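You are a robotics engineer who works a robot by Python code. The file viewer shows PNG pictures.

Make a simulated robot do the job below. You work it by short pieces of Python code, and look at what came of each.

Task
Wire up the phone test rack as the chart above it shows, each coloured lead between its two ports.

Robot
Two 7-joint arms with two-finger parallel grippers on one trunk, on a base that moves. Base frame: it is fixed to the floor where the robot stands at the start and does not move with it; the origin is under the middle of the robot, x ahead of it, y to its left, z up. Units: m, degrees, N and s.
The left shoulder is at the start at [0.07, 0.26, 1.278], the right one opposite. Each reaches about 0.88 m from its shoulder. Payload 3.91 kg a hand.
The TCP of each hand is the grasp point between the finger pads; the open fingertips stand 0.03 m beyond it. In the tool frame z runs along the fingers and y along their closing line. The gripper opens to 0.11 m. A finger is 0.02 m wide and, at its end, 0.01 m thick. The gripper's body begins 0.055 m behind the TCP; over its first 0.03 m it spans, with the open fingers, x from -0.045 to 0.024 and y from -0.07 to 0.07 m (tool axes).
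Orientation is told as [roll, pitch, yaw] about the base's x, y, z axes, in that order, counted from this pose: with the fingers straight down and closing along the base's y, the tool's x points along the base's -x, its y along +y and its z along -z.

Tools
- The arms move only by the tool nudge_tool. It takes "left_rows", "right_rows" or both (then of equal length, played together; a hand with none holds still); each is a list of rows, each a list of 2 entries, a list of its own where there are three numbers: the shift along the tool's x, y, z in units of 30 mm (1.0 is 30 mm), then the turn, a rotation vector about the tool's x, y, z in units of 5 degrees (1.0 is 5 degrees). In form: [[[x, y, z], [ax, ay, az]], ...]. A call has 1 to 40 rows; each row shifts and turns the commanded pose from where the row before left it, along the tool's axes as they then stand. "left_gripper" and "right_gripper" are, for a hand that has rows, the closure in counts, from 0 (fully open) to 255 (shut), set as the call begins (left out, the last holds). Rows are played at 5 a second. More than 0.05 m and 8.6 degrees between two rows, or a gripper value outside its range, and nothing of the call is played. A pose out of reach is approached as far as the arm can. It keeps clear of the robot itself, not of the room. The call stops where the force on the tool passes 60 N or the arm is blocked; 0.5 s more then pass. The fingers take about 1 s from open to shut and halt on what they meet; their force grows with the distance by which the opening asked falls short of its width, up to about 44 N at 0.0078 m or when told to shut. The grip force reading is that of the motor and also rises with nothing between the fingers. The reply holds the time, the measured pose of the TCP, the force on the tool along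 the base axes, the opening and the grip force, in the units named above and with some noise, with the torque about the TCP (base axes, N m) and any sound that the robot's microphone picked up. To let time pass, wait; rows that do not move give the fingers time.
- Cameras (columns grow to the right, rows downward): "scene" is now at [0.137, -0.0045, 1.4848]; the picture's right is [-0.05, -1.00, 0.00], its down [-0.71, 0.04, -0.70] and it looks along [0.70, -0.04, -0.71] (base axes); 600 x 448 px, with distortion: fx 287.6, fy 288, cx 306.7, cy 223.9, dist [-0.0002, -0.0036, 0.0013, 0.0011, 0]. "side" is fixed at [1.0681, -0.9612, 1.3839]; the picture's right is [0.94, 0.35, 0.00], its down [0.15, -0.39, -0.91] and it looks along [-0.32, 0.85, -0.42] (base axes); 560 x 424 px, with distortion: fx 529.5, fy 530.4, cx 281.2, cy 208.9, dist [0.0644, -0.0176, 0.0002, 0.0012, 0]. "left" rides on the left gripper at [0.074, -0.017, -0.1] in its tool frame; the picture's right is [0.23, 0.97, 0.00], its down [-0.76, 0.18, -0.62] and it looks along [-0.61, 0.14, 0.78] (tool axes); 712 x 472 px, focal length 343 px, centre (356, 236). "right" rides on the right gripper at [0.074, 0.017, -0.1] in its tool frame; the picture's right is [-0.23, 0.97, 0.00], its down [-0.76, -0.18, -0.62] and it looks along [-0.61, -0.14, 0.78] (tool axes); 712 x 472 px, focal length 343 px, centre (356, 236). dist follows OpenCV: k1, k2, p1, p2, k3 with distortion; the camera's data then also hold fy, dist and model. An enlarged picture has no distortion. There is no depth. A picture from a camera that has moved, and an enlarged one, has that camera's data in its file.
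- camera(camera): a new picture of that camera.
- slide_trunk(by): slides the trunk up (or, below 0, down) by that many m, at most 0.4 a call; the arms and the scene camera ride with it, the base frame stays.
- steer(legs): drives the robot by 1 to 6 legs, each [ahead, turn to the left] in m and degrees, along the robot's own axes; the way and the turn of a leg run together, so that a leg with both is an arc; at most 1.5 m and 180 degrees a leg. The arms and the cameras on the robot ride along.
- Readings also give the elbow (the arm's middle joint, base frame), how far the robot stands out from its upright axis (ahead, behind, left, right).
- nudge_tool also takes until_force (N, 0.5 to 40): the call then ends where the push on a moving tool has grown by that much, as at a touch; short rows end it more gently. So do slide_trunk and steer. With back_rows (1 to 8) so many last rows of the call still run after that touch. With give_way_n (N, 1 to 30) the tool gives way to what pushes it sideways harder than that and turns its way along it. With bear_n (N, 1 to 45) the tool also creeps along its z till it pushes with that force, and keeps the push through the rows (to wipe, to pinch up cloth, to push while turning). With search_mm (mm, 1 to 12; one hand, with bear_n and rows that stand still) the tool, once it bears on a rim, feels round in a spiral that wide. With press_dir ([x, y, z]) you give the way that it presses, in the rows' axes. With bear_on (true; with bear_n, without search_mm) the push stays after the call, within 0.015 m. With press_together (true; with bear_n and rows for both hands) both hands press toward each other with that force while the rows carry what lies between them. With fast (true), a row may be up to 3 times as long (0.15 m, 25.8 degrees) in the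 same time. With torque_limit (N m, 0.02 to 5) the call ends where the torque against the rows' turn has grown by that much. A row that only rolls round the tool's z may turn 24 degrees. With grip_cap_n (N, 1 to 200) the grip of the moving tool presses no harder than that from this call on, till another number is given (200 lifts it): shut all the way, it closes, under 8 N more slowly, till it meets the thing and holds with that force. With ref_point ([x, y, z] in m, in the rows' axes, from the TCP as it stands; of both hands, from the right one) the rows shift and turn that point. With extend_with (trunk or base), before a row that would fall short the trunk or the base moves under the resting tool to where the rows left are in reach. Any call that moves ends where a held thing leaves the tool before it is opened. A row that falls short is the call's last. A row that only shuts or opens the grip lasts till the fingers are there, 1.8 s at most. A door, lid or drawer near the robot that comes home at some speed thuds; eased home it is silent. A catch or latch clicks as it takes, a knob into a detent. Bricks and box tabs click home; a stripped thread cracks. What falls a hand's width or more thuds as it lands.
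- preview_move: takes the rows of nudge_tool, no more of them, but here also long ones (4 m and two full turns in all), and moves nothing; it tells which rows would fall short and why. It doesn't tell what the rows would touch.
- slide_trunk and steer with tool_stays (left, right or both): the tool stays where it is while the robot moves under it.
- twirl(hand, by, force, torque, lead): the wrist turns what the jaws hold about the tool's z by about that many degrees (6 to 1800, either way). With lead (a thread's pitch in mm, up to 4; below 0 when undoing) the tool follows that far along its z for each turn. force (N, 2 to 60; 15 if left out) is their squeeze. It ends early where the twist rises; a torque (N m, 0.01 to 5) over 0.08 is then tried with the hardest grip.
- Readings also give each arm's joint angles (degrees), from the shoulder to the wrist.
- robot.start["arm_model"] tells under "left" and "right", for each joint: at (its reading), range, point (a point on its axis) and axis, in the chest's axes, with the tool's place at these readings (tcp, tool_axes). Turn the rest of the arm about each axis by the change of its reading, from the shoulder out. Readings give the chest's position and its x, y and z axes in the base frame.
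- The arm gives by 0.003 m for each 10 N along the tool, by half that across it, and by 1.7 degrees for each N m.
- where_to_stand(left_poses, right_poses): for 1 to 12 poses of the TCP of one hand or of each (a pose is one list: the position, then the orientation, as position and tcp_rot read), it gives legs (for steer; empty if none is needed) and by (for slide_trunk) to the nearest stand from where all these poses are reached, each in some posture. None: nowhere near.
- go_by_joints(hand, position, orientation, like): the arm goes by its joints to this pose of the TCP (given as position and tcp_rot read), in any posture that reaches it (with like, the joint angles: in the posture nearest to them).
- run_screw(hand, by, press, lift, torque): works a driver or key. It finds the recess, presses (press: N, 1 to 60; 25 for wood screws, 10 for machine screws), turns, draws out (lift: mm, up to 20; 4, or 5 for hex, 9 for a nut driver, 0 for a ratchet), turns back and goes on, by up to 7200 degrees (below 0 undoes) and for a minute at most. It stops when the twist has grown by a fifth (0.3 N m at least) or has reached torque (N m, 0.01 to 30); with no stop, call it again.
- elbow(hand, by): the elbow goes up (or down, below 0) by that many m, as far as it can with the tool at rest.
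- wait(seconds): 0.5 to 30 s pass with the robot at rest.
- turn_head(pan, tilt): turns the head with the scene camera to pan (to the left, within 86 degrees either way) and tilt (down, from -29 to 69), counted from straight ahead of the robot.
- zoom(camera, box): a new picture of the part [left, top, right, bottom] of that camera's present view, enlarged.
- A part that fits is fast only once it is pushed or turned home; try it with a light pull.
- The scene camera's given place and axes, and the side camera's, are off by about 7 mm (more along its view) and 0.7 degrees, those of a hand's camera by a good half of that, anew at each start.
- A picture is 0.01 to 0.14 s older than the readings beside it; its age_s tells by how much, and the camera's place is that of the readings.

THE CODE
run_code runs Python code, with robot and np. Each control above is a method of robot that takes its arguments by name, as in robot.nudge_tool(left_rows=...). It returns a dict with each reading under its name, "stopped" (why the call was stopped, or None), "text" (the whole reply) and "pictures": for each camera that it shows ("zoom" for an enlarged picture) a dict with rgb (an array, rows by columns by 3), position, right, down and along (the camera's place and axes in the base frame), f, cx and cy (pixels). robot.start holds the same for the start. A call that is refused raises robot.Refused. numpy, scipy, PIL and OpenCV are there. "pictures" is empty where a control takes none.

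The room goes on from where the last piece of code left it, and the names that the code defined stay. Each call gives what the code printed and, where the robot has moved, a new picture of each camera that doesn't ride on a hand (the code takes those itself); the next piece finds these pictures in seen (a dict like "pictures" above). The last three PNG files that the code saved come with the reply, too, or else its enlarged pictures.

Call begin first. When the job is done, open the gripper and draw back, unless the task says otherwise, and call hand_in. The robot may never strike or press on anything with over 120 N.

Request:
begin()

```text
The code runs in /workdir/runs/start0.
time: 0.0
left_position: [0.5878, 0.2356, 1.2139]
left_tcp_rot: [0.0, 0.1, 0.0]
left_wrist_force: [-0.4, 0.9, -0.1]
left_torque: [0.02, -0.03, 0.0]
left_gripper_width: 0.1103
left_gripper_force: 0.0
left_joint angles: [124.5, 20.2, -117.6, 77.8, -83.6, 34.3, 141.7]
left_elbow: [0.3782, 0.3641, 1.4707]
right_position: [0.3911, -0.2328, 1.1555]
right_tcp_rot: [0.1, -0.1, -0.3]
right_wrist_force: [0.3, 0.4, -0.2]
right_torque: [-0.04, -0.02, 0.0]
right_gripper_width: 0.11
right_gripper_force: 0.0
right_joint angles: [118.3, 38.4, -94.1, 135.1, -83.6, 25.1, -172.5]
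right_elbow: [0.3472, -0.4711, 1.4259]
trunk travel left (down, up): [-0.788, 0.152]
robot x, y, heading: [0.0017, -0.0, 0.1]
stands out: [0.641, 0.284, 0.447, 0.537]
chest position: [0.0007, 0.0007, 1.2769]
chest axes: [[1.0, 0.0, -0.0002], [0.0, 1.0, 0.0], [0.0002, 0.0, 1.0]]
head pan, tilt: [-2.9, 45.3]
at 0 s; pictures: scene, side
```

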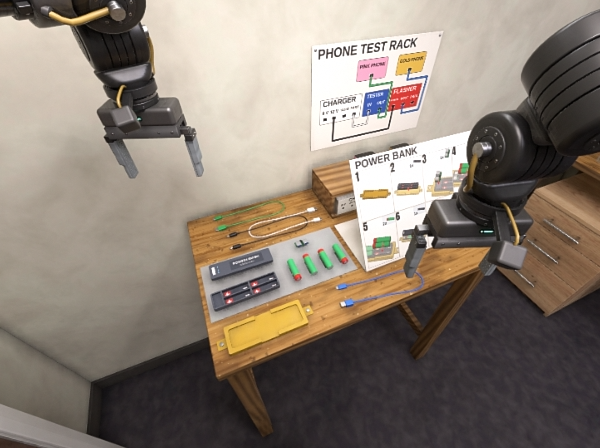

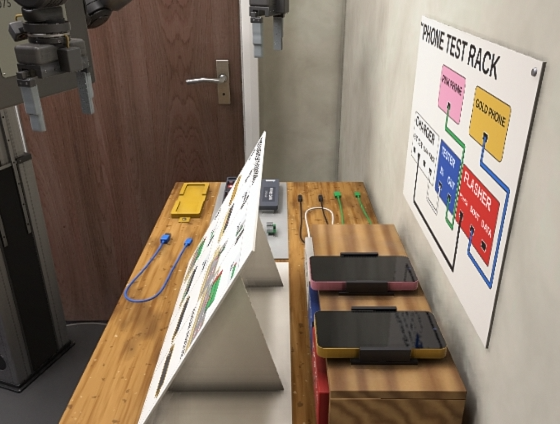

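```python
from PIL import Image
import json
print(robot.start.keys())
print(robot.start['arm_model'])
def save(p,name):
    Image.fromarray(np.asarray(p['rgb']).astype(np.uint8)).save(name)
r=robot.zoom(camera='scene',box=[300,20,460,160]); save(r['pictures']['zoom'],'a.png'); print(r['text'])
r=robot.zoom(camera='scene',box=[180,150,440,380]); save(r['pictures']['zoom'],'b.png')
r=robot.zoom(camera='side',box=[270,170,480,424]); save(r['pictures']['zoom'],'c.png')
print({k:v for k,v in r['pictures']['zoom'].items() if k!='rgb'})
```

```text
dict_keys(['stopped', 'text', 'time', 'left_position', 'left_tcp_rot', 'left_wrist_force', 'left_torque', 'left_gripper_width', 'left_gripper_force', 'left_joint angles', 'left_elbow', 'right_position', 'right_tcp_rot', 'right_wrist_force', 'right_torque', 'right_gripper_width', 'right_gripper_force', 'right_joint angles', 'right_elbow', 'trunk travel left (down, up)', 'robot x, y, heading', 'stands out', 'chest position', 'chest axes', 'head pan, tilt', 'pictures', 'arm_model'])
{'left': {'at': [124.54, 20.15, -117.56, 77.84, -83.65, 34.34, 141.67], 'range': [[-66.0, 170.0], [-23.0, 147.0], [-147.0, 147.0], [2.0, 144.0], [-84.0, 84.0], [-115.0, 115.0], [-172.0, 172.0]], 'point': [[0.0698, 0.1878, 0.0001], [0.0698, 0.2602, 0.0001], [0.1575, 0.2993, 0.0605], [0.3783, 0.3648, 0.1951], [0.5528, 0.2087, 0.1914], [0.5871, 0.2358, 0.1274], [0.5871, 0.2358, 0.0724]], 'axis': [[0.0, -1.0, 0.0], [-0.5671, 0.0, 0.8236], [-0.7732, -0.3445, -0.5324], [0.3715, 0.4344, -0.8206], [-0.6476, -0.5121, -0.5642], [-0.6201, 0.7845, -0.0003], [-0.0003, 0.0001, 1.0]], 'slides': [False, False, False, False, False, False, False], 'tcp': [0.5871, 0.2358, -0.0626], 'tool_axes': [[-1.0, 0.0001, -0.0003], [0.0001, 1.0, -0.0001], [0.0003, -0.0001, -1.0]]}, 'right':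 {'at': [118.33, 38.36, -94.12, 135.1, -83.65, 25.07, -172.46], 'range': [[-66.0, 170.0], [-23.0, 147.0], [-147.0, 147.0], [2.0, 144.0], [-84.0, 84.0], [-115.0, 115.0], [-172.0, 172.0]], 'point': [[0.0698, -0.1877, 0.0001], [0.0698, -0.2601, 0.0001], [0.1481, -0.3305, 0.0424], [0.3489, -0.4707, 0.1481], [0.3581, -0.2369, 0.1379], [0.3908, -0.2328, 0.0677], [0.391, -0.2328, 0.0127]], 'axis': [[0.0, -1.0, 0.0], [0.4747, 0.0, -0.8802], [0.6902, -0.6205, 0.3722], [-0.4342, 0.0564, 0.8991], [0.8972, 0.1161, 0.426], [-0.1279, 0.9918, -0.0009], [0.0027, -0.0005, -1.0]], 'slides': [False, False, False, False, False, False, False], 'tcp': [0.3913, -0.2329, -0.1223], 'tool_axes': [[-1.0, 0.0034, -0.0027], [0.0034, 1.0, -0.0005], [0.0027, -0.0005, -1.0]]}}
3.18 times; it has an f, cx and cy of its own
{'position': array([ 1.0681, -0.9612,  1.3839]), 'right': array([0.9357, 0.3528, 0.    ]), 'down': array([ 0.1485, -0.3938, -0.9071]), 'along': array([-0.32  ,  0.8488, -0.4209]), 'f': 884.5, 'cx': 124.9, 'cy': 64.8, 'age_s': 0.019}
at 0 s; pictures: a.png, b.png, c.png
```

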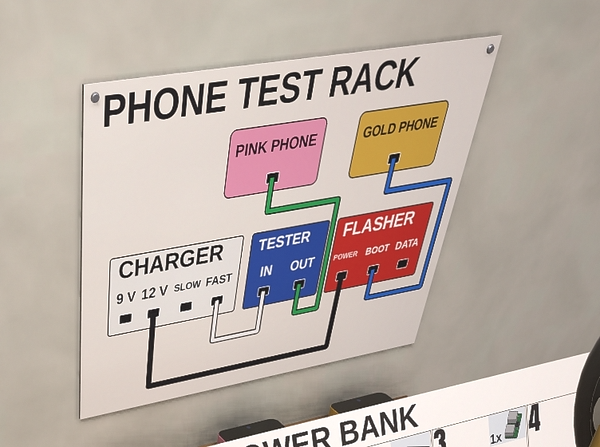

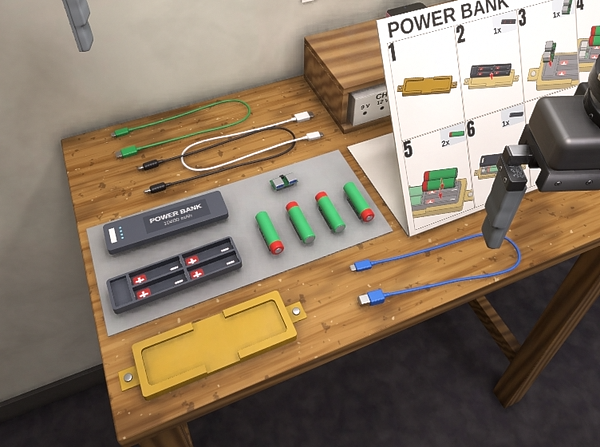

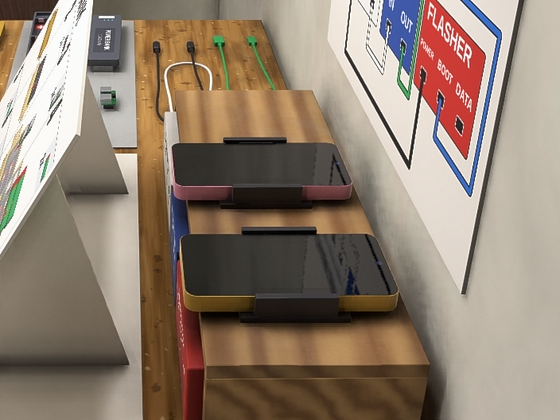

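```python
r=robot.turn_head(pan=-30,tilt=40); print(r['text'])
for k,p in r['pictures'].items(): print(k,{a:b for a,b in p.items() if a!='rgb'})
r=robot.camera(camera='left'); save(r['pictures']['left'],'a.png');print({a:b for a,b in r['pictures']['left'].items() if a!='rgb'})
r=robot.camera(camera='right'); save(r['pictures']['right'],'b.png')
print(r.keys())
```

```text
time: 1.3
left_position: [0.5878, 0.2356, 1.2139]
left_tcp_rot: [0.0, 0.1, 0.0]
left_wrist_force: [-0.8, -0.5, 0.1]
left_torque: [-0.02, 0.0, 0.0]
left_gripper_width: 0.1103
left_gripper_force: 0.0
left_joint angles: [124.5, 20.2, -117.6, 77.8, -83.6, 34.3, 141.7]
left_elbow: [0.3782, 0.3641, 1.4707]
right_position: [0.3911, -0.2327, 1.1555]
right_tcp_rot: [0.1, -0.1, -0.3]
right_wrist_force: [0.1, 0.7, 0.2]
right_torque: [0.0, -0.01, -0.01]
right_gripper_width: 0.11
right_gripper_force: 0.0
right_joint angles: [118.3, 38.4, -94.1, 135.1, -83.6, 25.1, -172.5]
right_elbow: [0.3472, -0.4711, 1.4259]
trunk travel left (down, up): [-0.788, 0.152]
robot x, y, heading: [0.0017, -0.0, 0.1]
stands out: [0.641, 0.284, 0.447, 0.537]
chest position: [0.0008, 0.0007, 1.2769]
chest axes: [[1.0, 0.0, -0.0002], [0.0, 1.0, 0.0], [0.0002, 0.0, 1.0]]
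head pan, tilt: [-30.1, 39.9]
{'position': array([0.5137, 0.2192, 1.3148]), 'right': array([-2.257e-01,  9.742e-01,  5.000e-04]), 'down': array([0.7619, 0.1762, 0.6234]), 'along': array([ 0.6072,  0.1411, -0.782 ]), 'f': 343.2, 'cx': 356.0, 'cy': 236.0, 'age_s': 0.049}
dict_keys(['stopped', 'text', 'taken', 'pictures'])
at 1 s; pictures: scene, side, a.png, b.png
```

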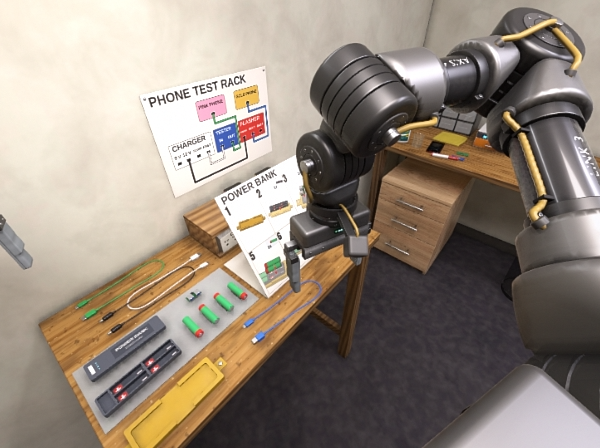

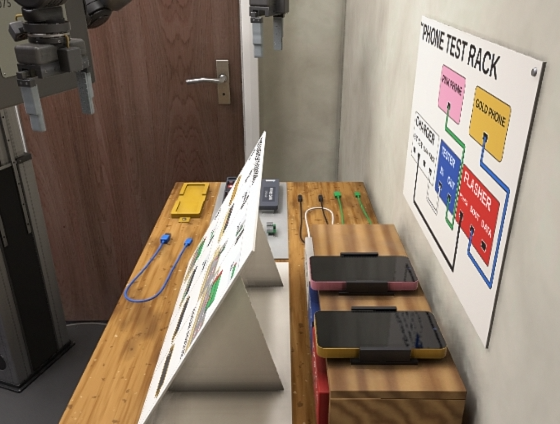

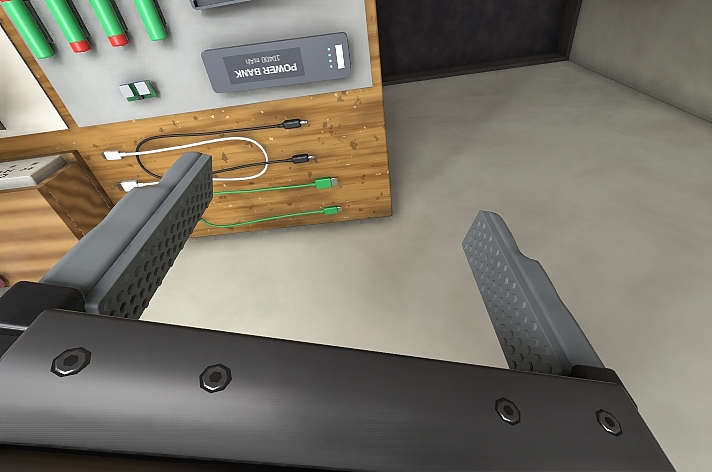

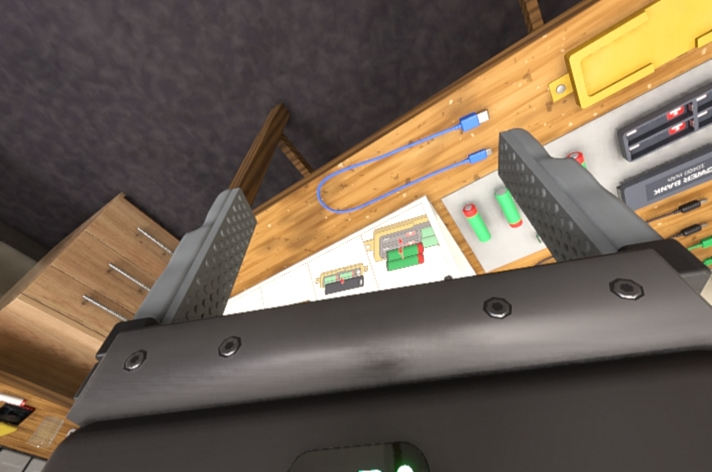

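```python
import cv2
from scipy.spatial.transform import Rotation as Rot
np.set_printoptions(precision=4,suppress=True,linewidth=150)
def ray(p,u,v):
    fx=p['f']; fy=p.get('fy',fx)
    if p.get('dist') is not None:
        K=np.array([[fx,0,p['cx']],[0,fy,p['cy']],[0,0,1.]])
        x,y=cv2.undistortPoints(np.array([[[u,v]]],float),K,np.array(p['dist'],float))[0,0]
    else: x,y=(u-p['cx'])/fx,(v-p['cy'])/fy
    d=np.array(p['along'])+x*np.array(p['right'])+y*np.array(p['down'])
    return np.array(p['position'],float),d/np.linalg.norm(d)
def proj(p,X):
    X=np.atleast_2d(np.array(X,float))-np.array(p['position'])
    c=np.stack([X@np.array(p['right']),X@np.array(p['down']),X@np.array(p['along'])],1)
    fx=p['f']; fy=p.get('fy',fx)
    K=np.array([[fx,0,p['cx']],[0,fy,p['cy']],[0,0,1.]])
    d=np.array(p['dist'],float) if p.get('dist') is not None else np.zeros(5)
    return cv2.projectPoints(c,np.zeros(3),np.zeros(3),K,d)[0].reshape(-1,2).squeeze()
def onz(p,u,v,z):
    o,d=ray(p,u,v); return o+d*(z-o[2])/d[2]
def onplane(p,u,v,P0,n):
    o,d=ray(p,u,v); return o+d*np.dot(np.array(P0)-o,n)/np.dot(d,n)
def tri(*obs):
    A=np.zeros((3,3));b=np.zeros(3);rs=[]
    for p,u,v in obs:
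        o,d=ray(p,u,v);M=np.eye(3)-np.outer(d,d);A+=M;b+=M@o;rs.append((o,M))
    X=np.linalg.solve(A,b)
    return X,[round(float(np.linalg.norm(M@(X-o))),4) for o,M in rs]
S0=robot.start['pictures']['scene']; D0=robot.start['pictures']['side']
L0=robot.camera(camera='left')['pictures']['left']; R0=robot.camera(camera='right')['pictures']['right']
print({a:b for a,b in S0.items() if a!='rgb'})
print('far left corner',tri((S0,187,221),(D0,366,182),(L0,392,215)))
print('near left corner',tri((S0,217,378),(D0,176,182)))
print('placard top left',tri((S0,349,160),(D0,265,131)))
print('blue A',tri((S0,347,303),(D0,166,238),(R0,474,121)))
print('green A',tri((S0,218,218),(D0,357,194),(L0,332,210)))
print('rack top left back',tri((S0,312,170),(D0,394,224)))
```

```text
{'position': array([ 0.137 , -0.0045,  1.4848]), 'right': array([-0.051 , -0.9987,  0.    ]), 'down': array([-0.7097,  0.0362, -0.7035]), 'along': array([ 0.7026, -0.0358, -0.7106]), 'f': 287.6, 'cx': 306.7, 'cy': 223.9, 'fy': 288.0, 'dist': array([-0.0002, -0.0036,  0.0013,  0.0011,  0.    ]), 'model': 'radial', 'age_s': 0.024}
far left corner (array([0.814 , 0.3489, 0.847 ]), [0.0107, 0.0057, 0.0054])
near left corner (array([0.3377, 0.1704, 0.8504]), [0.0033, 0.0033])
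placard top left (array([ 0.7204, -0.1314,  1.112 ]), [0.0062, 0.0062])
blue A (array([ 0.4898, -0.1177,  0.8562]), [0.0045, 0.0009, 0.005])
green A (array([0.8159, 0.2489, 0.8547]), [0.0114, 0.0034, 0.0099])
rack top left back (array([ 0.9467, -0.0593,  0.9336]), [0.0094, 0.0094])
at 1 s; pictures: none, as the robot has not moved
```

```python
ST=dict(robot.start)
def upd(r):
    for k,v in r.items():
        if k not in('pictures','text'): ST[k]=v
    return r
def cam(c): return robot.camera(camera=c)['pictures'][c]
def zoom(c,box): return robot.zoom(camera=c,box=[int(b) for b in box])['pictures']['zoom']
upd(robot.turn_head(pan=70,tilt=40)); save(cam('scene'),'a.png')
upd(robot.turn_head(pan=-80,tilt=50)); save(cam('scene'),'b.png')
upd(robot.turn_head(pan=-10,tilt=69)); save(cam('scene'),'c.png')
r=upd(robot.turn_head(pan=-10,tilt=40))
```

```text
at 9 s; pictures: scene, side, a.png, b.png, c.png
```

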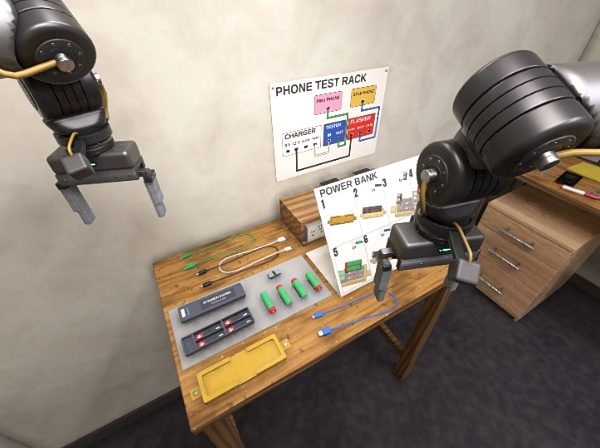

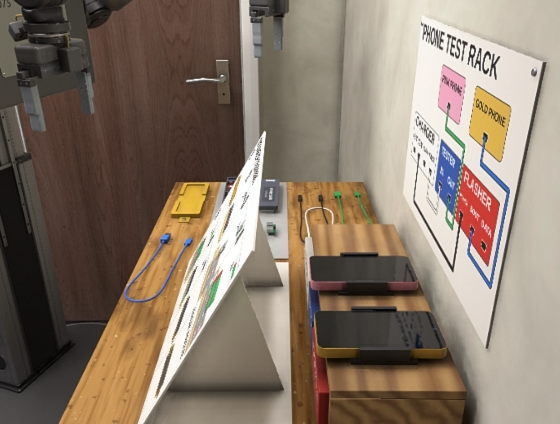

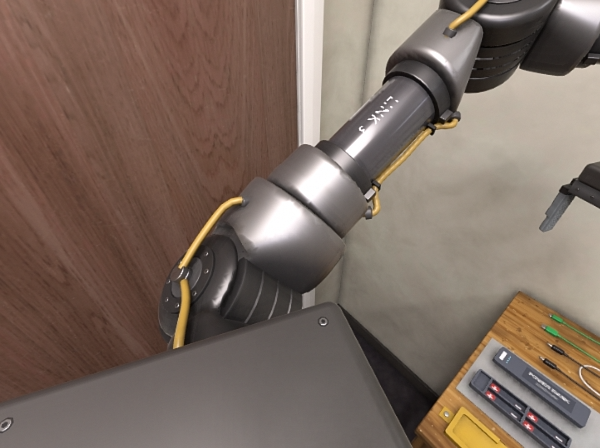

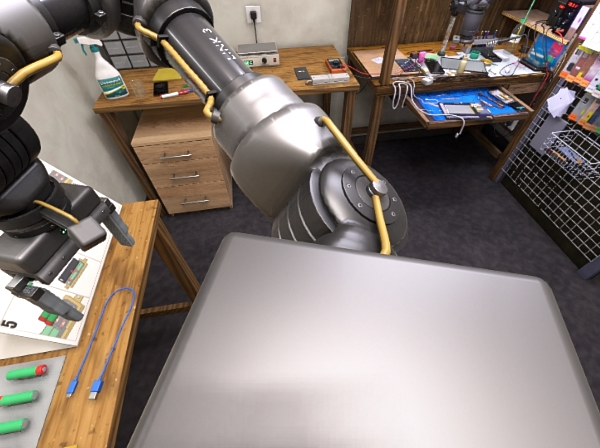

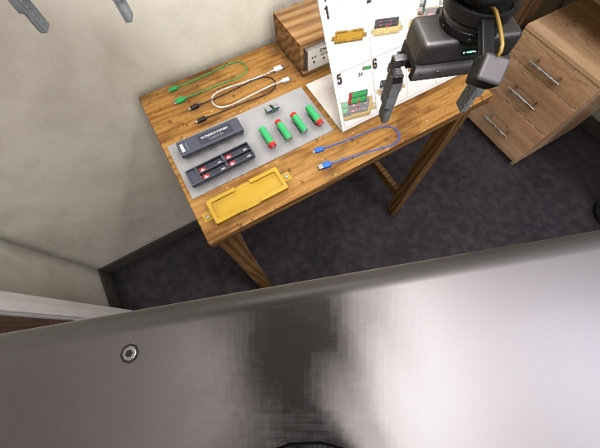

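```python
RB=np.diag([-1.,1,-1])
def Rof(rpy): return Rot.from_euler('xyz',rpy,degrees=True).as_matrix()@RB
def rpyof(R): return Rot.from_matrix(R@RB).as_euler('xyz',degrees=True)
def pose(h): return np.array(ST[h+'_position'],float),Rof(ST[h+'_tcp_rot'])
TH=20.5
def setframe(th):
    global TH,RT
    TH=th; RT=Rot.from_euler('z',th,degrees=True).as_matrix()
setframe(20.5)
def T2B(p): return RT@np.array(p,float)
def B2T(p): return RT.T@np.array(p,float)
def RTof(rpy): return RT@Rof(rpy)
def show(r=None,hs=('left','right')):
    if r is not None and r.get('stopped'): print('STOPPED:',r['stopped'])
    for h in hs:
        p,R=pose(h)
        print(h,'T',B2T(p),'rpyT',rpyof(RT.T@R).round(1),'F_T',B2T(ST[h+'_wrist_force']).round(1),'w',ST[h+'_gripper_width'],'gf',ST[h+'_gripper_force'],'q',ST[h+'_joint angles'],'elb',B2T(ST[h+'_elbow']).round(3))
    b=ST['robot x, y, heading']; print('base T',B2T([b[0],b[1],0])[:2],round(b[2]-TH,1),'chest z',ST['chest position'][2],'t',ST['time'])
for nm,(u,v) in dict(nl=(217,378),fl=(187,221),placBL=(366,272),rackFL=(334,218),blueloop=(423,280)).items(): print(nm,B2T(onz(S0,u,v,0.85)))
r=upd(robot.slide_trunk(by=0.12)); show(r)
r=upd(robot.steer(legs=[[0,-60]])); show(r); print(r['text'])
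```

```text
nl [0.3728 0.0401 0.85  ]
fl [0.865  0.0381 0.85  ]
placBL [ 0.4756 -0.3753  0.85  ]
rackFL [ 0.6932 -0.3918  0.85  ]
blueloop [ 0.3953 -0.4981  0.85  ]
left T [0.6332 0.0158 1.334 ] rpyT [ -0.    0.1 -20.5] F_T [-0.  -0.3 -0.3] w 0.1103 gf 0.0 q [124.5, 20.2, -117.6, 78.1, -83.5, 34.3, 141.8] elb [0.48  0.207 1.594]
right T [ 0.285  -0.3553  1.2734] rpyT [ -0.   -0.1 -20.8] F_T [0.1 0.3 0.2] w 0.11 gf 0.0 q [118.2, 38.3, -94.2, 135.2, -83.6, 24.9, -172.4] elb [ 0.16  -0.564  1.545]
base T [ 0.0016 -0.0006] -20.4 chest z 1.3988 t 11.5
left T [ 0.3314 -0.5386  1.3349] rpyT [  0.    0.  -80.3] F_T [ 0.1 -0.   0.1] w 0.1103 gf 0.0 q [124.5, 20.2, -117.5, 78.1, -83.6, 34.2, 141.9] elb [ 0.425 -0.313  1.594]
right T [-0.1628 -0.4253  1.2741] rpyT [ -0.1  -0.1 -80.5] F_T [ 1.1 -0.3 -0.1] w 0.11 gf 0.0 q [118.2, 38.3, -94.1, 135.1, -83.7, 25.0, -172.5] elb [-0.403 -0.424  1.546]
base T [-0.0015  0.0017] -80.3 chest z 1.3988 t 14.7
time: 14.7
left_position: [0.499, -0.3884, 1.3349]
left_tcp_rot: [0.0, 0.0, -59.8]
left_wrist_force: [0.1, 0.0, 0.1]
left_torque: [-0.01, -0.01, 0.01]
left_gripper_width: 0.1103
left_gripper_force: 0.0
left_joint angles: [124.5, 20.2, -117.5, 78.1, -83.6, 34.2, 141.9]
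left_elbow: [0.5072, -0.1442, 1.5936]
right_position: [-0.0035, -0.4554, 1.2741]
right_tcp_rot: [-0.1, -0.1, -60.0]
right_wrist_force: [1.1, 0.1, -0.1]
right_torque: [0.0, 0.02, -0.01]
right_gripper_width: 0.11
right_gripper_force: 0.0
right_joint angles: [118.2, 38.3, -94.1, 135.1, -83.7, 25.0, -172.5]
right_elbow: [-0.2287, -0.5386, 1.5455]
trunk travel left (down, up): [-0.908, 0.032]
robot x, y, heading: [-0.002, 0.0011, -59.8]
stands out: [0.641, 0.284, 0.448, 0.536]
chest position: [0.0009, -0.0002, 1.3988]
chest axes: [[0.5036, -0.8639, -0.0002], [0.8639, 0.5036, -0.0006], [0.0006, 0.0002, 1.0]]
head pan, tilt: [-10.0, 40.1]
at 15 s; pictures: scene, side
```

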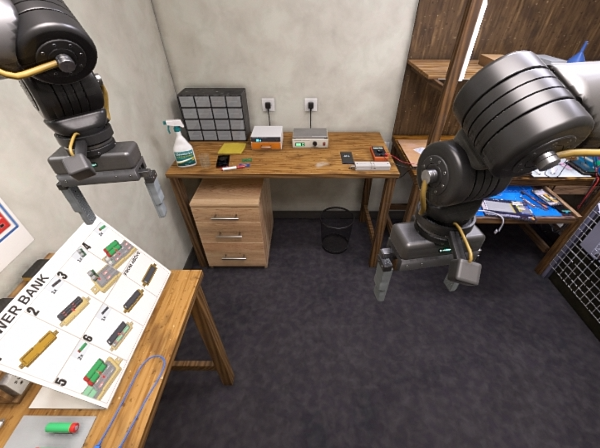

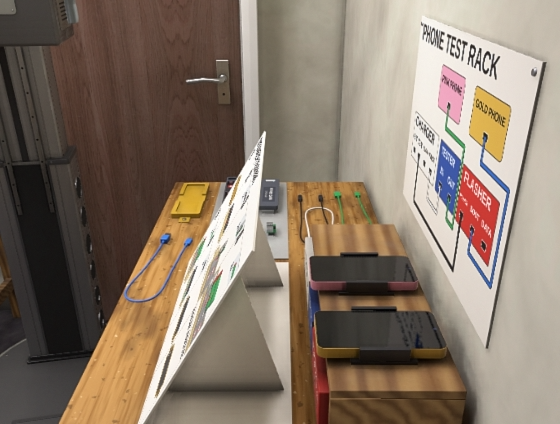

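```python
r=upd(robot.steer(legs=[[0.45,0],[0,80.3]])); show(r)
r=upd(robot.turn_head(pan=0,tilt=50))
save(cam('left'),'a.png'); save(cam('right'),'b.png')
```

```text
left T [ 0.6616 -0.2028  1.3339] rpyT [0.  0.1 0.3] F_T [0.9 0.  0.3] w 0.1103 gf 0.1 q [124.5, 20.3, -117.4, 78.2, -83.6, 34.2, 141.9] elb [ 0.455 -0.07   1.592]
right T [ 0.4687 -0.6705  1.2745] rpyT [-0.  -0.1 -0.1] F_T [-0.  -0.1 -0.5] w 0.11 gf 0.0 q [118.1, 38.3, -94.0, 135.1, -83.7, 24.9, -172.3] elb [ 0.429 -0.909  1.546]
base T [ 0.0786 -0.4407] 0.0 chest z 1.3983 t 21.1
at 22 s; pictures: scene, side, a.png, b.png
```

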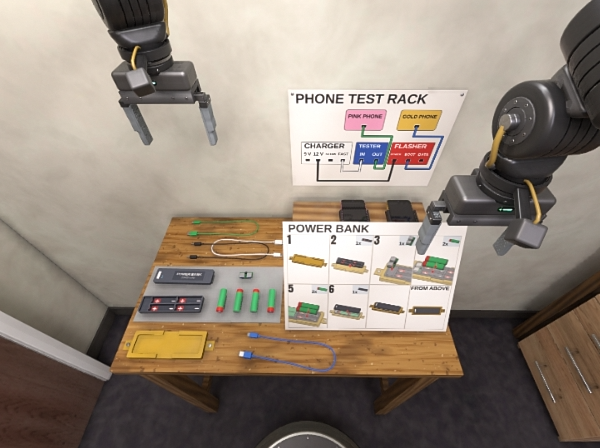

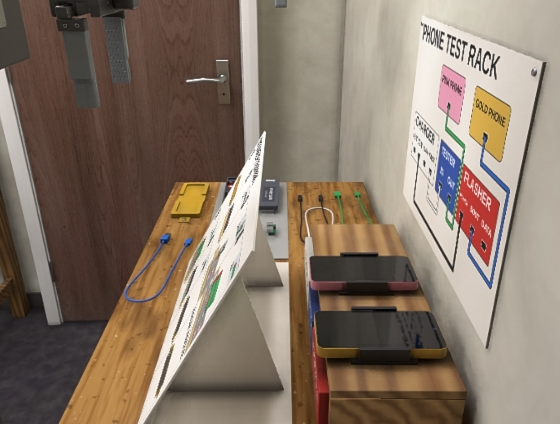

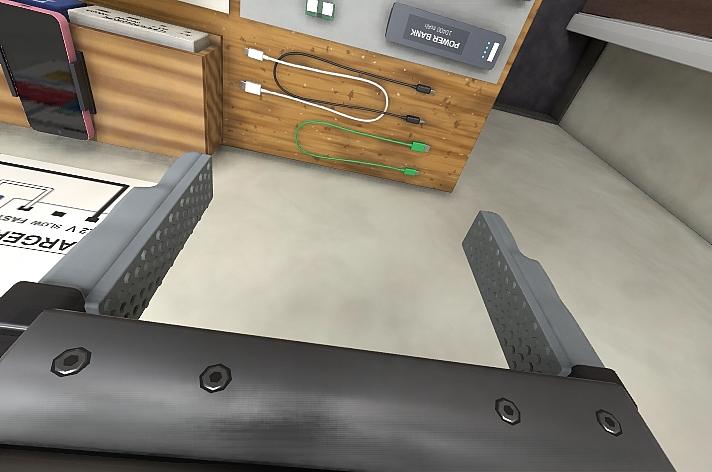

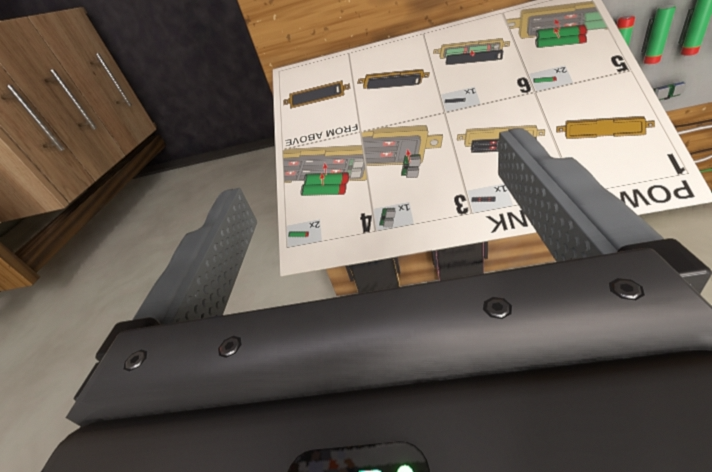

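```python
from scipy.spatial.transform import Slerp
def mkrows(p0,R0,wps,step=0.03,ang=6.0):
    rows=[];p=np.array(p0);R=np.array(R0)
    for (p1,R1) in wps:
        p1=np.array(p1,float)
        rv=Rot.from_matrix(R.T@R1).as_rotvec()
        n=int(max(1,np.ceil(np.linalg.norm(p1-p)/step-1e-6),np.ceil(np.degrees(np.linalg.norm(rv))/ang-1e-6)))
        dp=(p1-p)/n; dR=Rot.from_rotvec(rv/n).as_matrix()
        for i in range(n):
            rows.append([list(map(float,R.T@dp/0.03)),list(map(float,np.degrees(rv/n)/5))])
            p=p+dp;R=R@dR
    return rows
def wp(h,p=None,rpy=None,R=None):
    p0,R0=pose(h)
    return (p0 if p is None else T2B(p), (RT@R if R is not None else (R0 if rpy is None else RTof(rpy))))
def play(h,rows,g=None,**kw):
    a={h+'_rows':rows}
    if g is not None: a[h+'_gripper']=int(g)
    return upd(robot.nudge_tool(**a,**kw))
def go(h,p=None,rpy=None,R=None,step=0.03,ang=6.0,g=None,quiet=False,**kw):
    p0,R0=pose(h); rows=mkrows(p0,R0,[wp(h,p,rpy,R)],step,ang)
    while rows:
        r=play(h,rows[:40],g,**kw); rows=rows[40:]
        if r.get('stopped'): break
    if not quiet: show(r,[h])
    return r
def prev(h,p=None,rpy=None,R=None):
    p0,R0=pose(h); rows=mkrows(p0,R0,[wp(h,p,rpy,R)],0.05,8)
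    r=robot.preview_move(**{h+'_rows':rows[:40]}); print(r['text']); return r
S1=seen['scene']
prev('left',[0.62,-0.36,1.25],[0,25,0])
r=go('left',[0.60,-0.33,1.28],[0,22,0])
L1=cam('left'); save(L1,'a.png')
```

```text
every row is in reach
left T [ 0.5995 -0.329   1.2814] rpyT [-0.1 22.  -0.3] F_T [-0.4  0.1 -0.6] w 0.1103 gf 0.0 q [121.1, 1.1, -127.5, 73.8, -76.8, 60.0, 150.6] elb [ 0.48  -0.193  1.576]
base T [ 0.0786 -0.4407] 0.0 chest z 1.3971 t 24.0
at 24 s; pictures: scene, side, a.png
```

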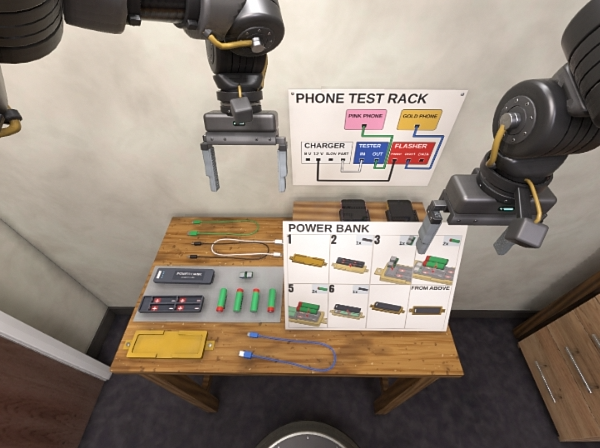

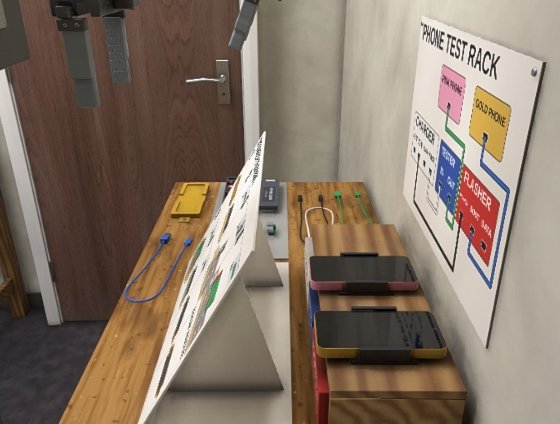

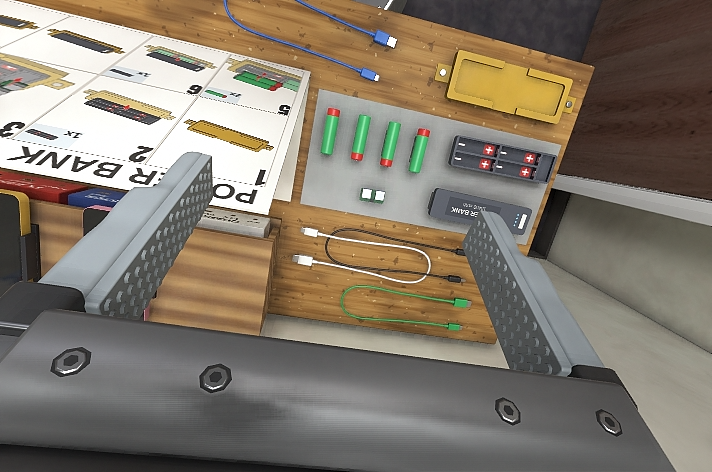

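```python
r=go('left',[0.60,-0.24,1.25],[0,0,-70])
r=go('left',[0.60,-0.27,1.05],[0,-12,-70])
L2=cam('left'); save(L2,'a.png')
Image.fromarray(L2['rgb'][::-1,::-1]).save('a.png')
```

```text
left T [ 0.5995 -0.2392  1.2495] rpyT [  0.2  -0.1 -70.1] F_T [-0.2 -0.5  0.3] w 0.1103 gf 0.1 q [125.8, 21.5, -126.1, 104.4, -61.1, 26.6, 99.0] elb [ 0.449 -0.062  1.594]
base T [ 0.0786 -0.4407] 0.0 chest z 1.3985 t 27.1
left T [ 0.6001 -0.2701  1.0484] rpyT [  0.1 -11.8 -69.8] F_T [-0.3  0.7  0.3] w 0.1103 gf 0.0 q [99.5, 25.0, -126.1, 102.3, -45.4, 0.7, 95.5] elb [ 0.499 -0.04   1.437]
base T [ 0.0786 -0.4407] 0.0 chest z 1.3966 t 29.2
at 29 s; pictures: scene, side, a.png
```

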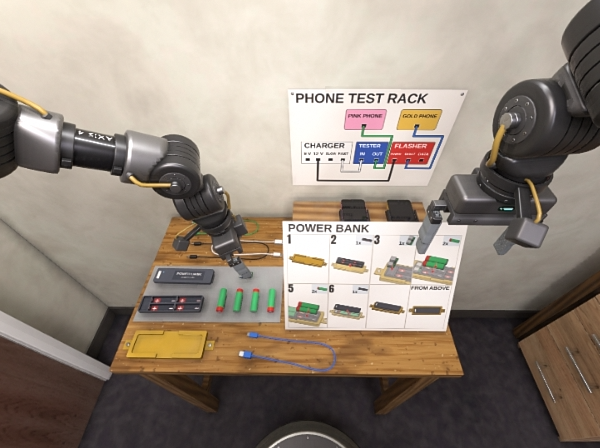

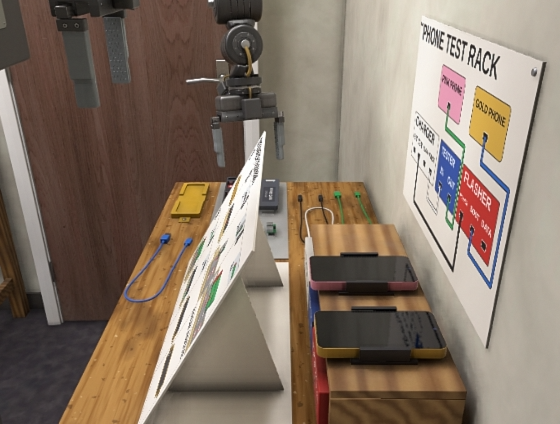

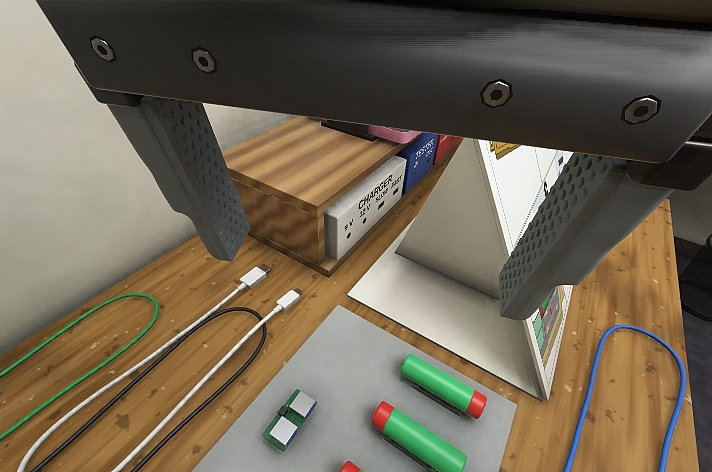

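```python
def sv(p,name,flip=True):
    a=np.asarray(p['rgb']).astype(np.uint8)
    Image.fromarray(a[::-1,::-1] if flip else a).save(name)
def unf(p,u,v):
    H,W=p['rgb'].shape[:2]; return (p,W-1-u,H-1-v)
def zf(c,box):
    l,t,r_,b=box; return zoom(c,[712-r_,472-b,712-l,472-t])
r=go('left',[0.62,-0.30,1.00],[0,-35,-78])
L3=cam('left'); sv(L3,'a.png')
Z3=zf('left',[250,120,550,330]); sv(Z3,'b.png')
```

```text
left T [ 0.621  -0.2998  1.0043] rpyT [  0.1 -35.1 -78.2] F_T [-0.1 -0.3  0.1] w 0.1103 gf 0.1 q [85.7, 33.0, -122.2, 94.7, -22.5, 4.7, 72.0] elb [0.473 0.007 1.357]
base T [ 0.0786 -0.4407] 0.0 chest z 1.3966 t 30.9
at 31 s; pictures: scene, side, a.png, b.png
```

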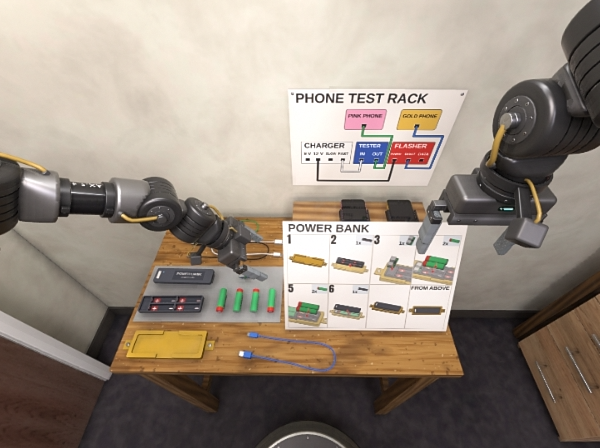

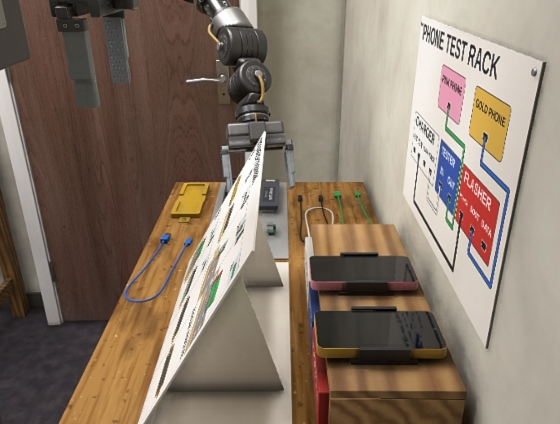

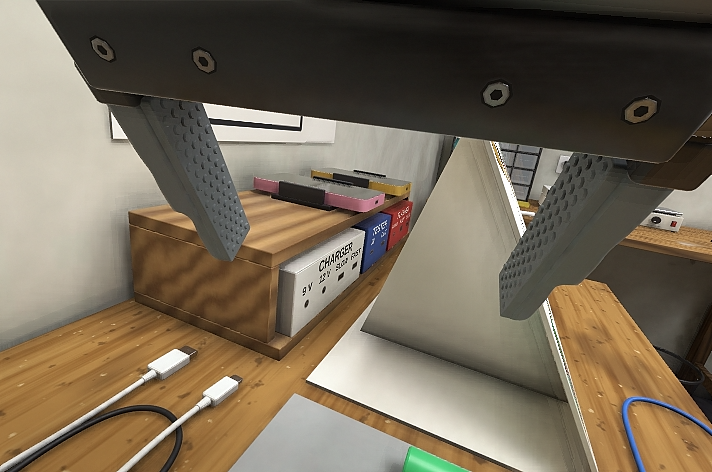

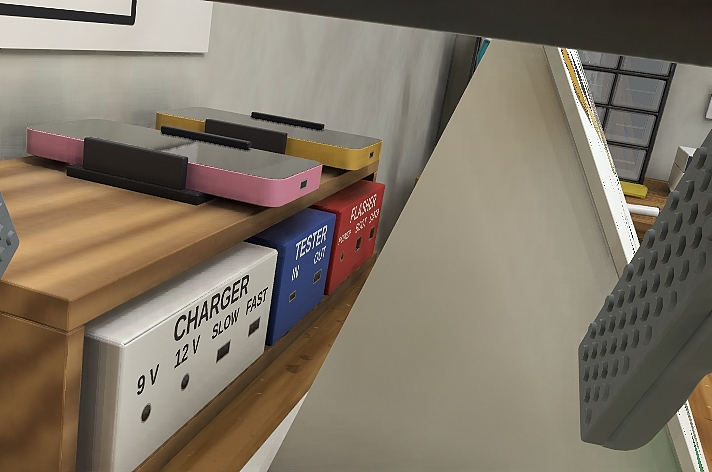

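```python
def TT(*obs):
    X,e=tri(*obs); return B2T(X),e
S1=cam('scene')
print('foot back-left',TT(unf(L2,347,294),unf(L3,306,381),(L1,291,202)))
print('foot front-left',TT(unf(L2,547,401),(L1,310,71),(S1,285,330)))
print('top-left',TT((L1,269,214),(S1,283,222),(S0,349,160),(D0,265,131)))
print('brace back-bottom',TT(unf(L2,394,252),unf(L3,361,331)))
print('rack FL bottom',TT(unf(L2,329,277),unf(L3,279,361)))
print('rack FL top',TT(unf(L2,317,206),unf(L3,272,254)))
print('9V',TT(unf(L2,348,235),unf(L3,306,302)))
print('12V',TT(unf(L2,364,220),unf(L3,324,290)))
print('SLOW',TT(unf(L2,381,205),unf(L3,340,278)))
print('FAST',TT(unf(L2,396,192),unf(L3,354,266)))
print('IN',TT(unf(L2,416,165),unf(L3,372,243)))
for nm,(u,v,z) in dict(plBR=(447,332,0.85),plTR=(466,222,1.11),plTL=(283,222,1.11),tNL=(111,372,.85),tNR=(464,375,.85),tFL=(172,217,.85)).items(): print(nm,B2T(onz(S1,u,v,z)))
save(zoom('side',[120,260,340,424]),'a.png')
save(zoom('scene',[270,190,480,350]),'b.png')
```

```text
foot back-left (array([ 0.68  , -0.3829,  0.8574]), [0.0039, 0.0034, 0.0069])
foot front-left (array([ 0.4841, -0.3841,  0.8525]), [0.005, 0.008, 0.0067])
top-left (array([ 0.6343, -0.3807,  1.1095]), [0.0114, 0.008, 0.0074, 0.0085])
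brace back-bottom (array([ 0.6673, -0.4718,  0.8555]), [0.0008, 0.0008])
rack FL bottom (array([ 0.7122, -0.4008,  0.8476]), [0.0007, 0.0007])
rack FL top (array([ 0.7206, -0.3937,  0.945 ]), [0.001, 0.001])
9V (array([ 0.7059, -0.427 ,  0.8943]), [0.0006, 0.0006])
12V (array([ 0.7075, -0.4636,  0.8907]), [0.0, 0.0])
SLOW (array([ 0.7093, -0.5061,  0.8872]), [0.0004, 0.0004])
FAST (array([ 0.7057, -0.5369,  0.892 ]), [0.001, 0.001])
IN (array([ 0.7066, -0.5946,  0.9054]), [0.0006, 0.0006])
plBR [ 0.4756 -0.799   0.85  ]
plTR [ 0.626  -0.7913  1.11  ]
plTL [ 0.6241 -0.3842  1.11  ]
tNL [0.3773 0.0276 0.85  ]
tNR [ 0.3753 -0.8079  0.85  ]
tFL [0.8674 0.0321 0.85  ]
at 31 s; pictures: a.png, b.png
```

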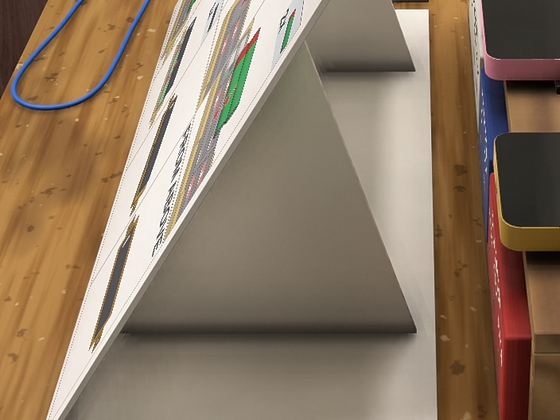

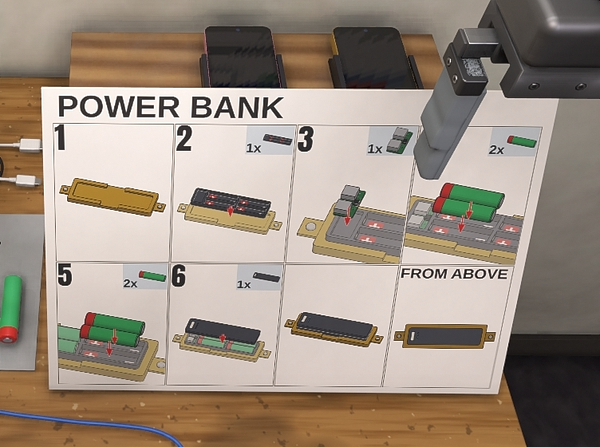

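```python
def Rx(a): return Rot.from_euler('x',a,degrees=True).as_matrix()
def Ry(a): return Rot.from_euler('y',a,degrees=True).as_matrix()
def Rz(a): return Rot.from_euler('z',a,degrees=True).as_matrix()
r=go('left',[0.58,-0.18,1.15],[0,-30,-80])
RP=Ry(30)@Rz(-90)@RB
up=np.array([0.5,0,0.866])
top=np.array([0.629,-0.588,1.108])
r=go('right',[0.55,-0.62,1.27],[0,0,-90])
prev('right',top+0.07*up,R=RP)
r=go('right',top+0.08*up,R=RP)
P=cam('right'); sv(P,'a.png'); P2=cam('left'); sv(P2,'b.png')
```

```text
left T [ 0.5779 -0.1807  1.1485] rpyT [ -0.1 -30.  -79.9] F_T [-0.2  0.6  1.1] w 0.1103 gf 0.1 q [106.7, 52.3, -121.2, 111.8, -41.5, 13.8, 71.4] elb [0.39  0.104 1.459]
base T [ 0.0786 -0.4407] 0.0 chest z 1.4008 t 32.8
right T [ 0.5506 -0.6189  1.2708] rpyT [ -0.3  -0.1 -90. ] F_T [0.4 0.8 0.6] w 0.11 gf 0.1 q [124.4, 25.3, -112.9, 114.2, -70.8, 25.5, -93.0] elb [ 0.443 -0.836  1.587]
base T [ 0.0786 -0.4407] 0.0 chest z 1.3965 t 36.3
right hand would fall short: row 4 (row 4: joint 3, 5 at its end (1 is at the shoulder); short by 0.017 m and 3.0 degrees; no clear posture reaches the last pose from here; it does with the base 0.1 m ahead and 0.0 to the left; it does with the tool turned by [12.0, 5.0, -7.0] degrees about the base axes; with extend_with the robot looks for a place from which the rows are in reach)
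right T [ 0.6541 -0.5914  1.1873] rpyT [-26.    0.1 -89.9] F_T [0.2 0.  0.2] w 0.11 gf 0.1 q [106.2, -6.8, -147.0, 47.7, -82.6, 70.2, -144.2] elb [ 0.514 -0.636  1.478]
base T [ 0.0786 -0.4407] 0.0 chest z 1.3964 t 38.2
at 38 s; pictures: scene, side, a.png, b.png
```

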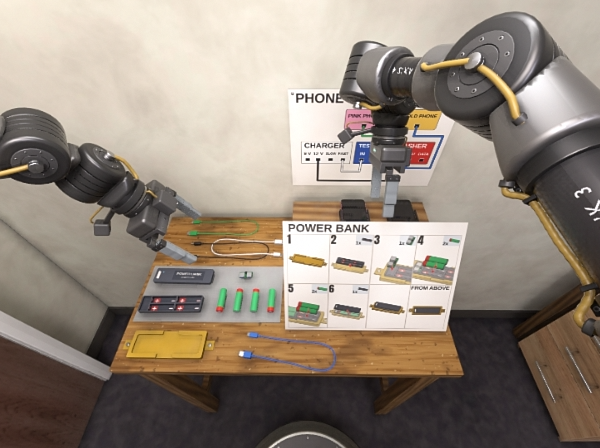

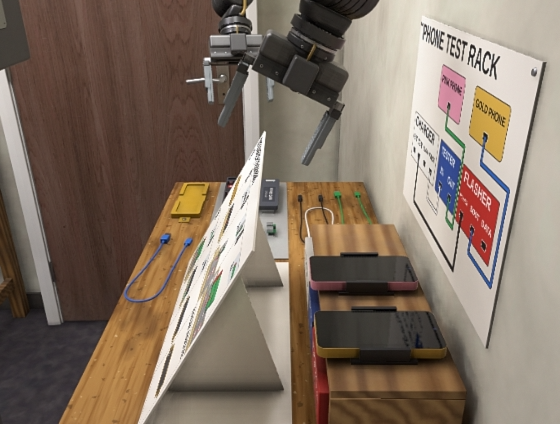

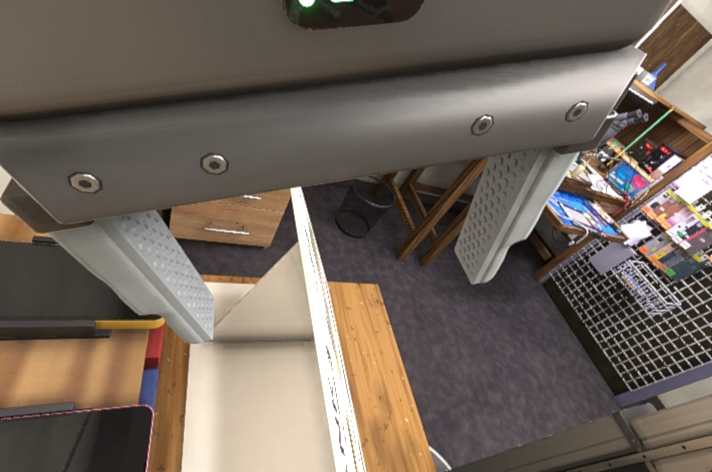

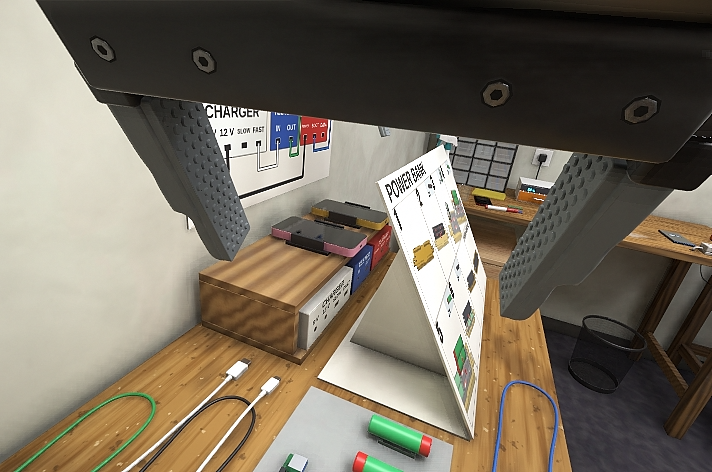

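```python
from scipy.optimize import least_squares
AM=robot.start['arm_model']
def fk(h,q,full=False):
    m=AM[h]; R=np.eye(3); t=np.zeros(3); pts=[]
    for i in range(7):
        a=np.array(m['axis'][i]); a=a/np.linalg.norm(a); c=np.array(m['point'][i])
        pts.append(R@c+t)
        Ri=Rot.from_rotvec(a*np.radians(q[i]-m['at'][i])).as_matrix()
        t=R@(c-Ri@c)+t; R=R@Ri
    p=R@np.array(m['tcp'])+t; Rt=R@np.array(m['tool_axes']).T
    return (p,Rt,np.array(pts)) if full else (p,Rt)
def chest():
    return np.array(ST['chest position'],float),np.array(ST['chest axes'],float).T
def fkT(h,q):
    c,Rc=chest(); p,R,pts=fk(h,q,True)
    return B2T(c+Rc@p),RT.T@Rc@R,(RT.T@(c[:,None]+Rc@pts.T)).T
for h in('left','right'):
    p,R,pts=fkT(h,ST[h+'_joint angles']); print(p,rpyof(R)); show(None,[h]); print(pts)
print(ST['chest position'],ST['robot x, y, heading'])
r=go('right',[0.58,-0.60,1.25],R=Ry(20)@Rz(-90)@RB)
r=upd(robot.steer(legs=[[0.10,0]],tool_stays='both')); show(r)
```

```text
[ 0.5781 -0.1809  1.1469] [ -0.4193 -29.9459 -79.6821]
left T [ 0.5784 -0.1814  1.1476] rpyT [ -0.5 -30.  -79.7] F_T [-0.3 -0.2  1. ] w 0.1103 gf 0.0 q [107.3, 52.2, -121.0, 111.8, -42.0, 14.5, 71.9] elb [0.389 0.105 1.457]
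base T [ 0.0786 -0.4407] 0.0 chest z 1.3964 t 38.2
[[ 0.1456 -0.2506  1.3964]
 [ 0.1453 -0.1782  1.3964]
 [ 0.2114 -0.0883  1.417 ]
 [ 0.3907  0.1053  1.4562]
 [ 0.5391 -0.0589  1.3797]
 [ 0.5625 -0.0874  1.3116]
 [ 0.567  -0.1145  1.2639]]
[ 0.6529 -0.5916  1.188 ] [-25.994   -0.0213 -89.9735]
right T [ 0.6541 -0.5914  1.1873] rpyT [-26.    0.1 -89.9] F_T [0.2 0.  0.2] w 0.11 gf 0.1 q [106.2, -6.8, -147.0, 47.7, -82.6, 70.2, -144.2] elb [ 0.514 -0.636  1.478]
base T [ 0.0786 -0.4407] 0.0 chest z 1.3964 t 38.2
[[ 0.1467 -0.6261  1.3965]
 [ 0.1469 -0.6985  1.3965]
 [ 0.2551 -0.6847  1.428 ]
 [ 0.5129 -0.6358  1.4758]
 [ 0.7094 -0.5324  1.4011]
 [ 0.7362 -0.5916  1.3588]
 [ 0.7121 -0.5916  1.3093]]
[0.2251, -0.3841, 1.3964] [0.228, -0.3853, 20.5]
right T [ 0.5794 -0.5995  1.2504] rpyT [-19.8   0.3 -89.9] F_T [-0.3  0.9  0.1] w 0.11 gf 0.1 q [119.5, 13.9, -122.7, 89.5, -72.9, 47.5, -111.1] elb [ 0.479 -0.763  1.566]
base T [ 0.0786 -0.4407] 0.0 chest z 1.3981 t 39.7
left T [ 0.5784 -0.1824  1.1483] rpyT [ -0.5 -30.  -79.7] F_T [ 0.3 -0.1 -0.9] w 0.1103 gf 0.1 q [108.7, 61.8, -121.6, 132.1, -43.9, 3.6, 77.5] elb [0.44  0.146 1.45 ]
right T [ 0.5764 -0.6014  1.2508] rpyT [-19.8   0.3 -90. ] F_T [-0.3 -1.3 -0.5] w 0.11 gf 0.1 q [119.1, 23.7, -111.1, 116.2, -69.6, 39.8, -88.6] elb [ 0.562 -0.823  1.564]
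base T [ 0.1736 -0.4373] -0.1 chest z 1.4001 t 42.5
at 42 s; pictures: scene, side
```

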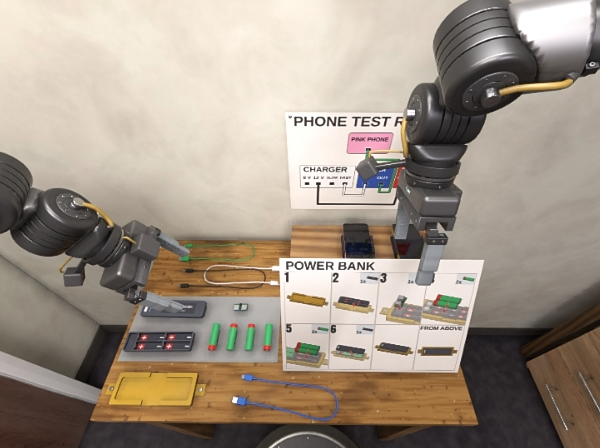

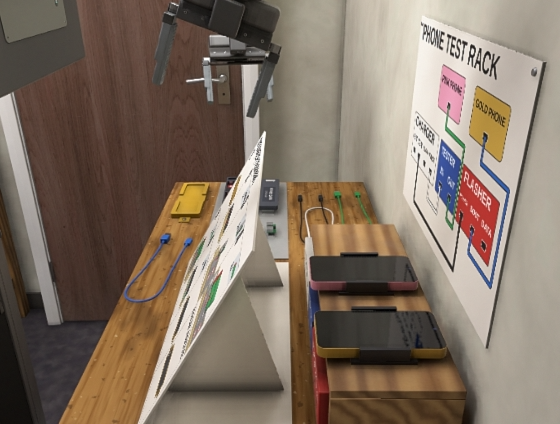

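```python
r=go('right',top+0.05*up,R=RP,g=100)
P=cam('right'); sv(P,'a.png',False); P2=cam('left'); sv(P2,'b.png')
for d in (0,-0.05,-0.1,-0.2): print(proj(P,T2B(top+[0,d,0])))
print(proj(P2,T2B(top+[0,0.205,0]))*-1+[711,471],proj(P2,T2B(top+[0,-0.21,0]))*-1+[711,471])
```

```text
right T [ 0.6542 -0.5873  1.1494] rpyT [-29.9  -0.1 -89.9] F_T [-0.1 -0.3  0.1] w 0.0673 gf 0.1 q [106.2, 10.2, -124.9, 84.6, -71.0, 47.2, -111.8] elb [ 0.612 -0.739  1.488]
base T [ 0.1735 -0.4372] -0.1 chest z 1.4001 t 44.1
[358.048  164.0782]
[377.8983 242.0733]
[392.3854 298.9955]
[412.1148 376.5159]
[375.8455 197.48  ] [439.178  153.3365]
at 44 s; pictures: scene, side, a.png, b.png
```

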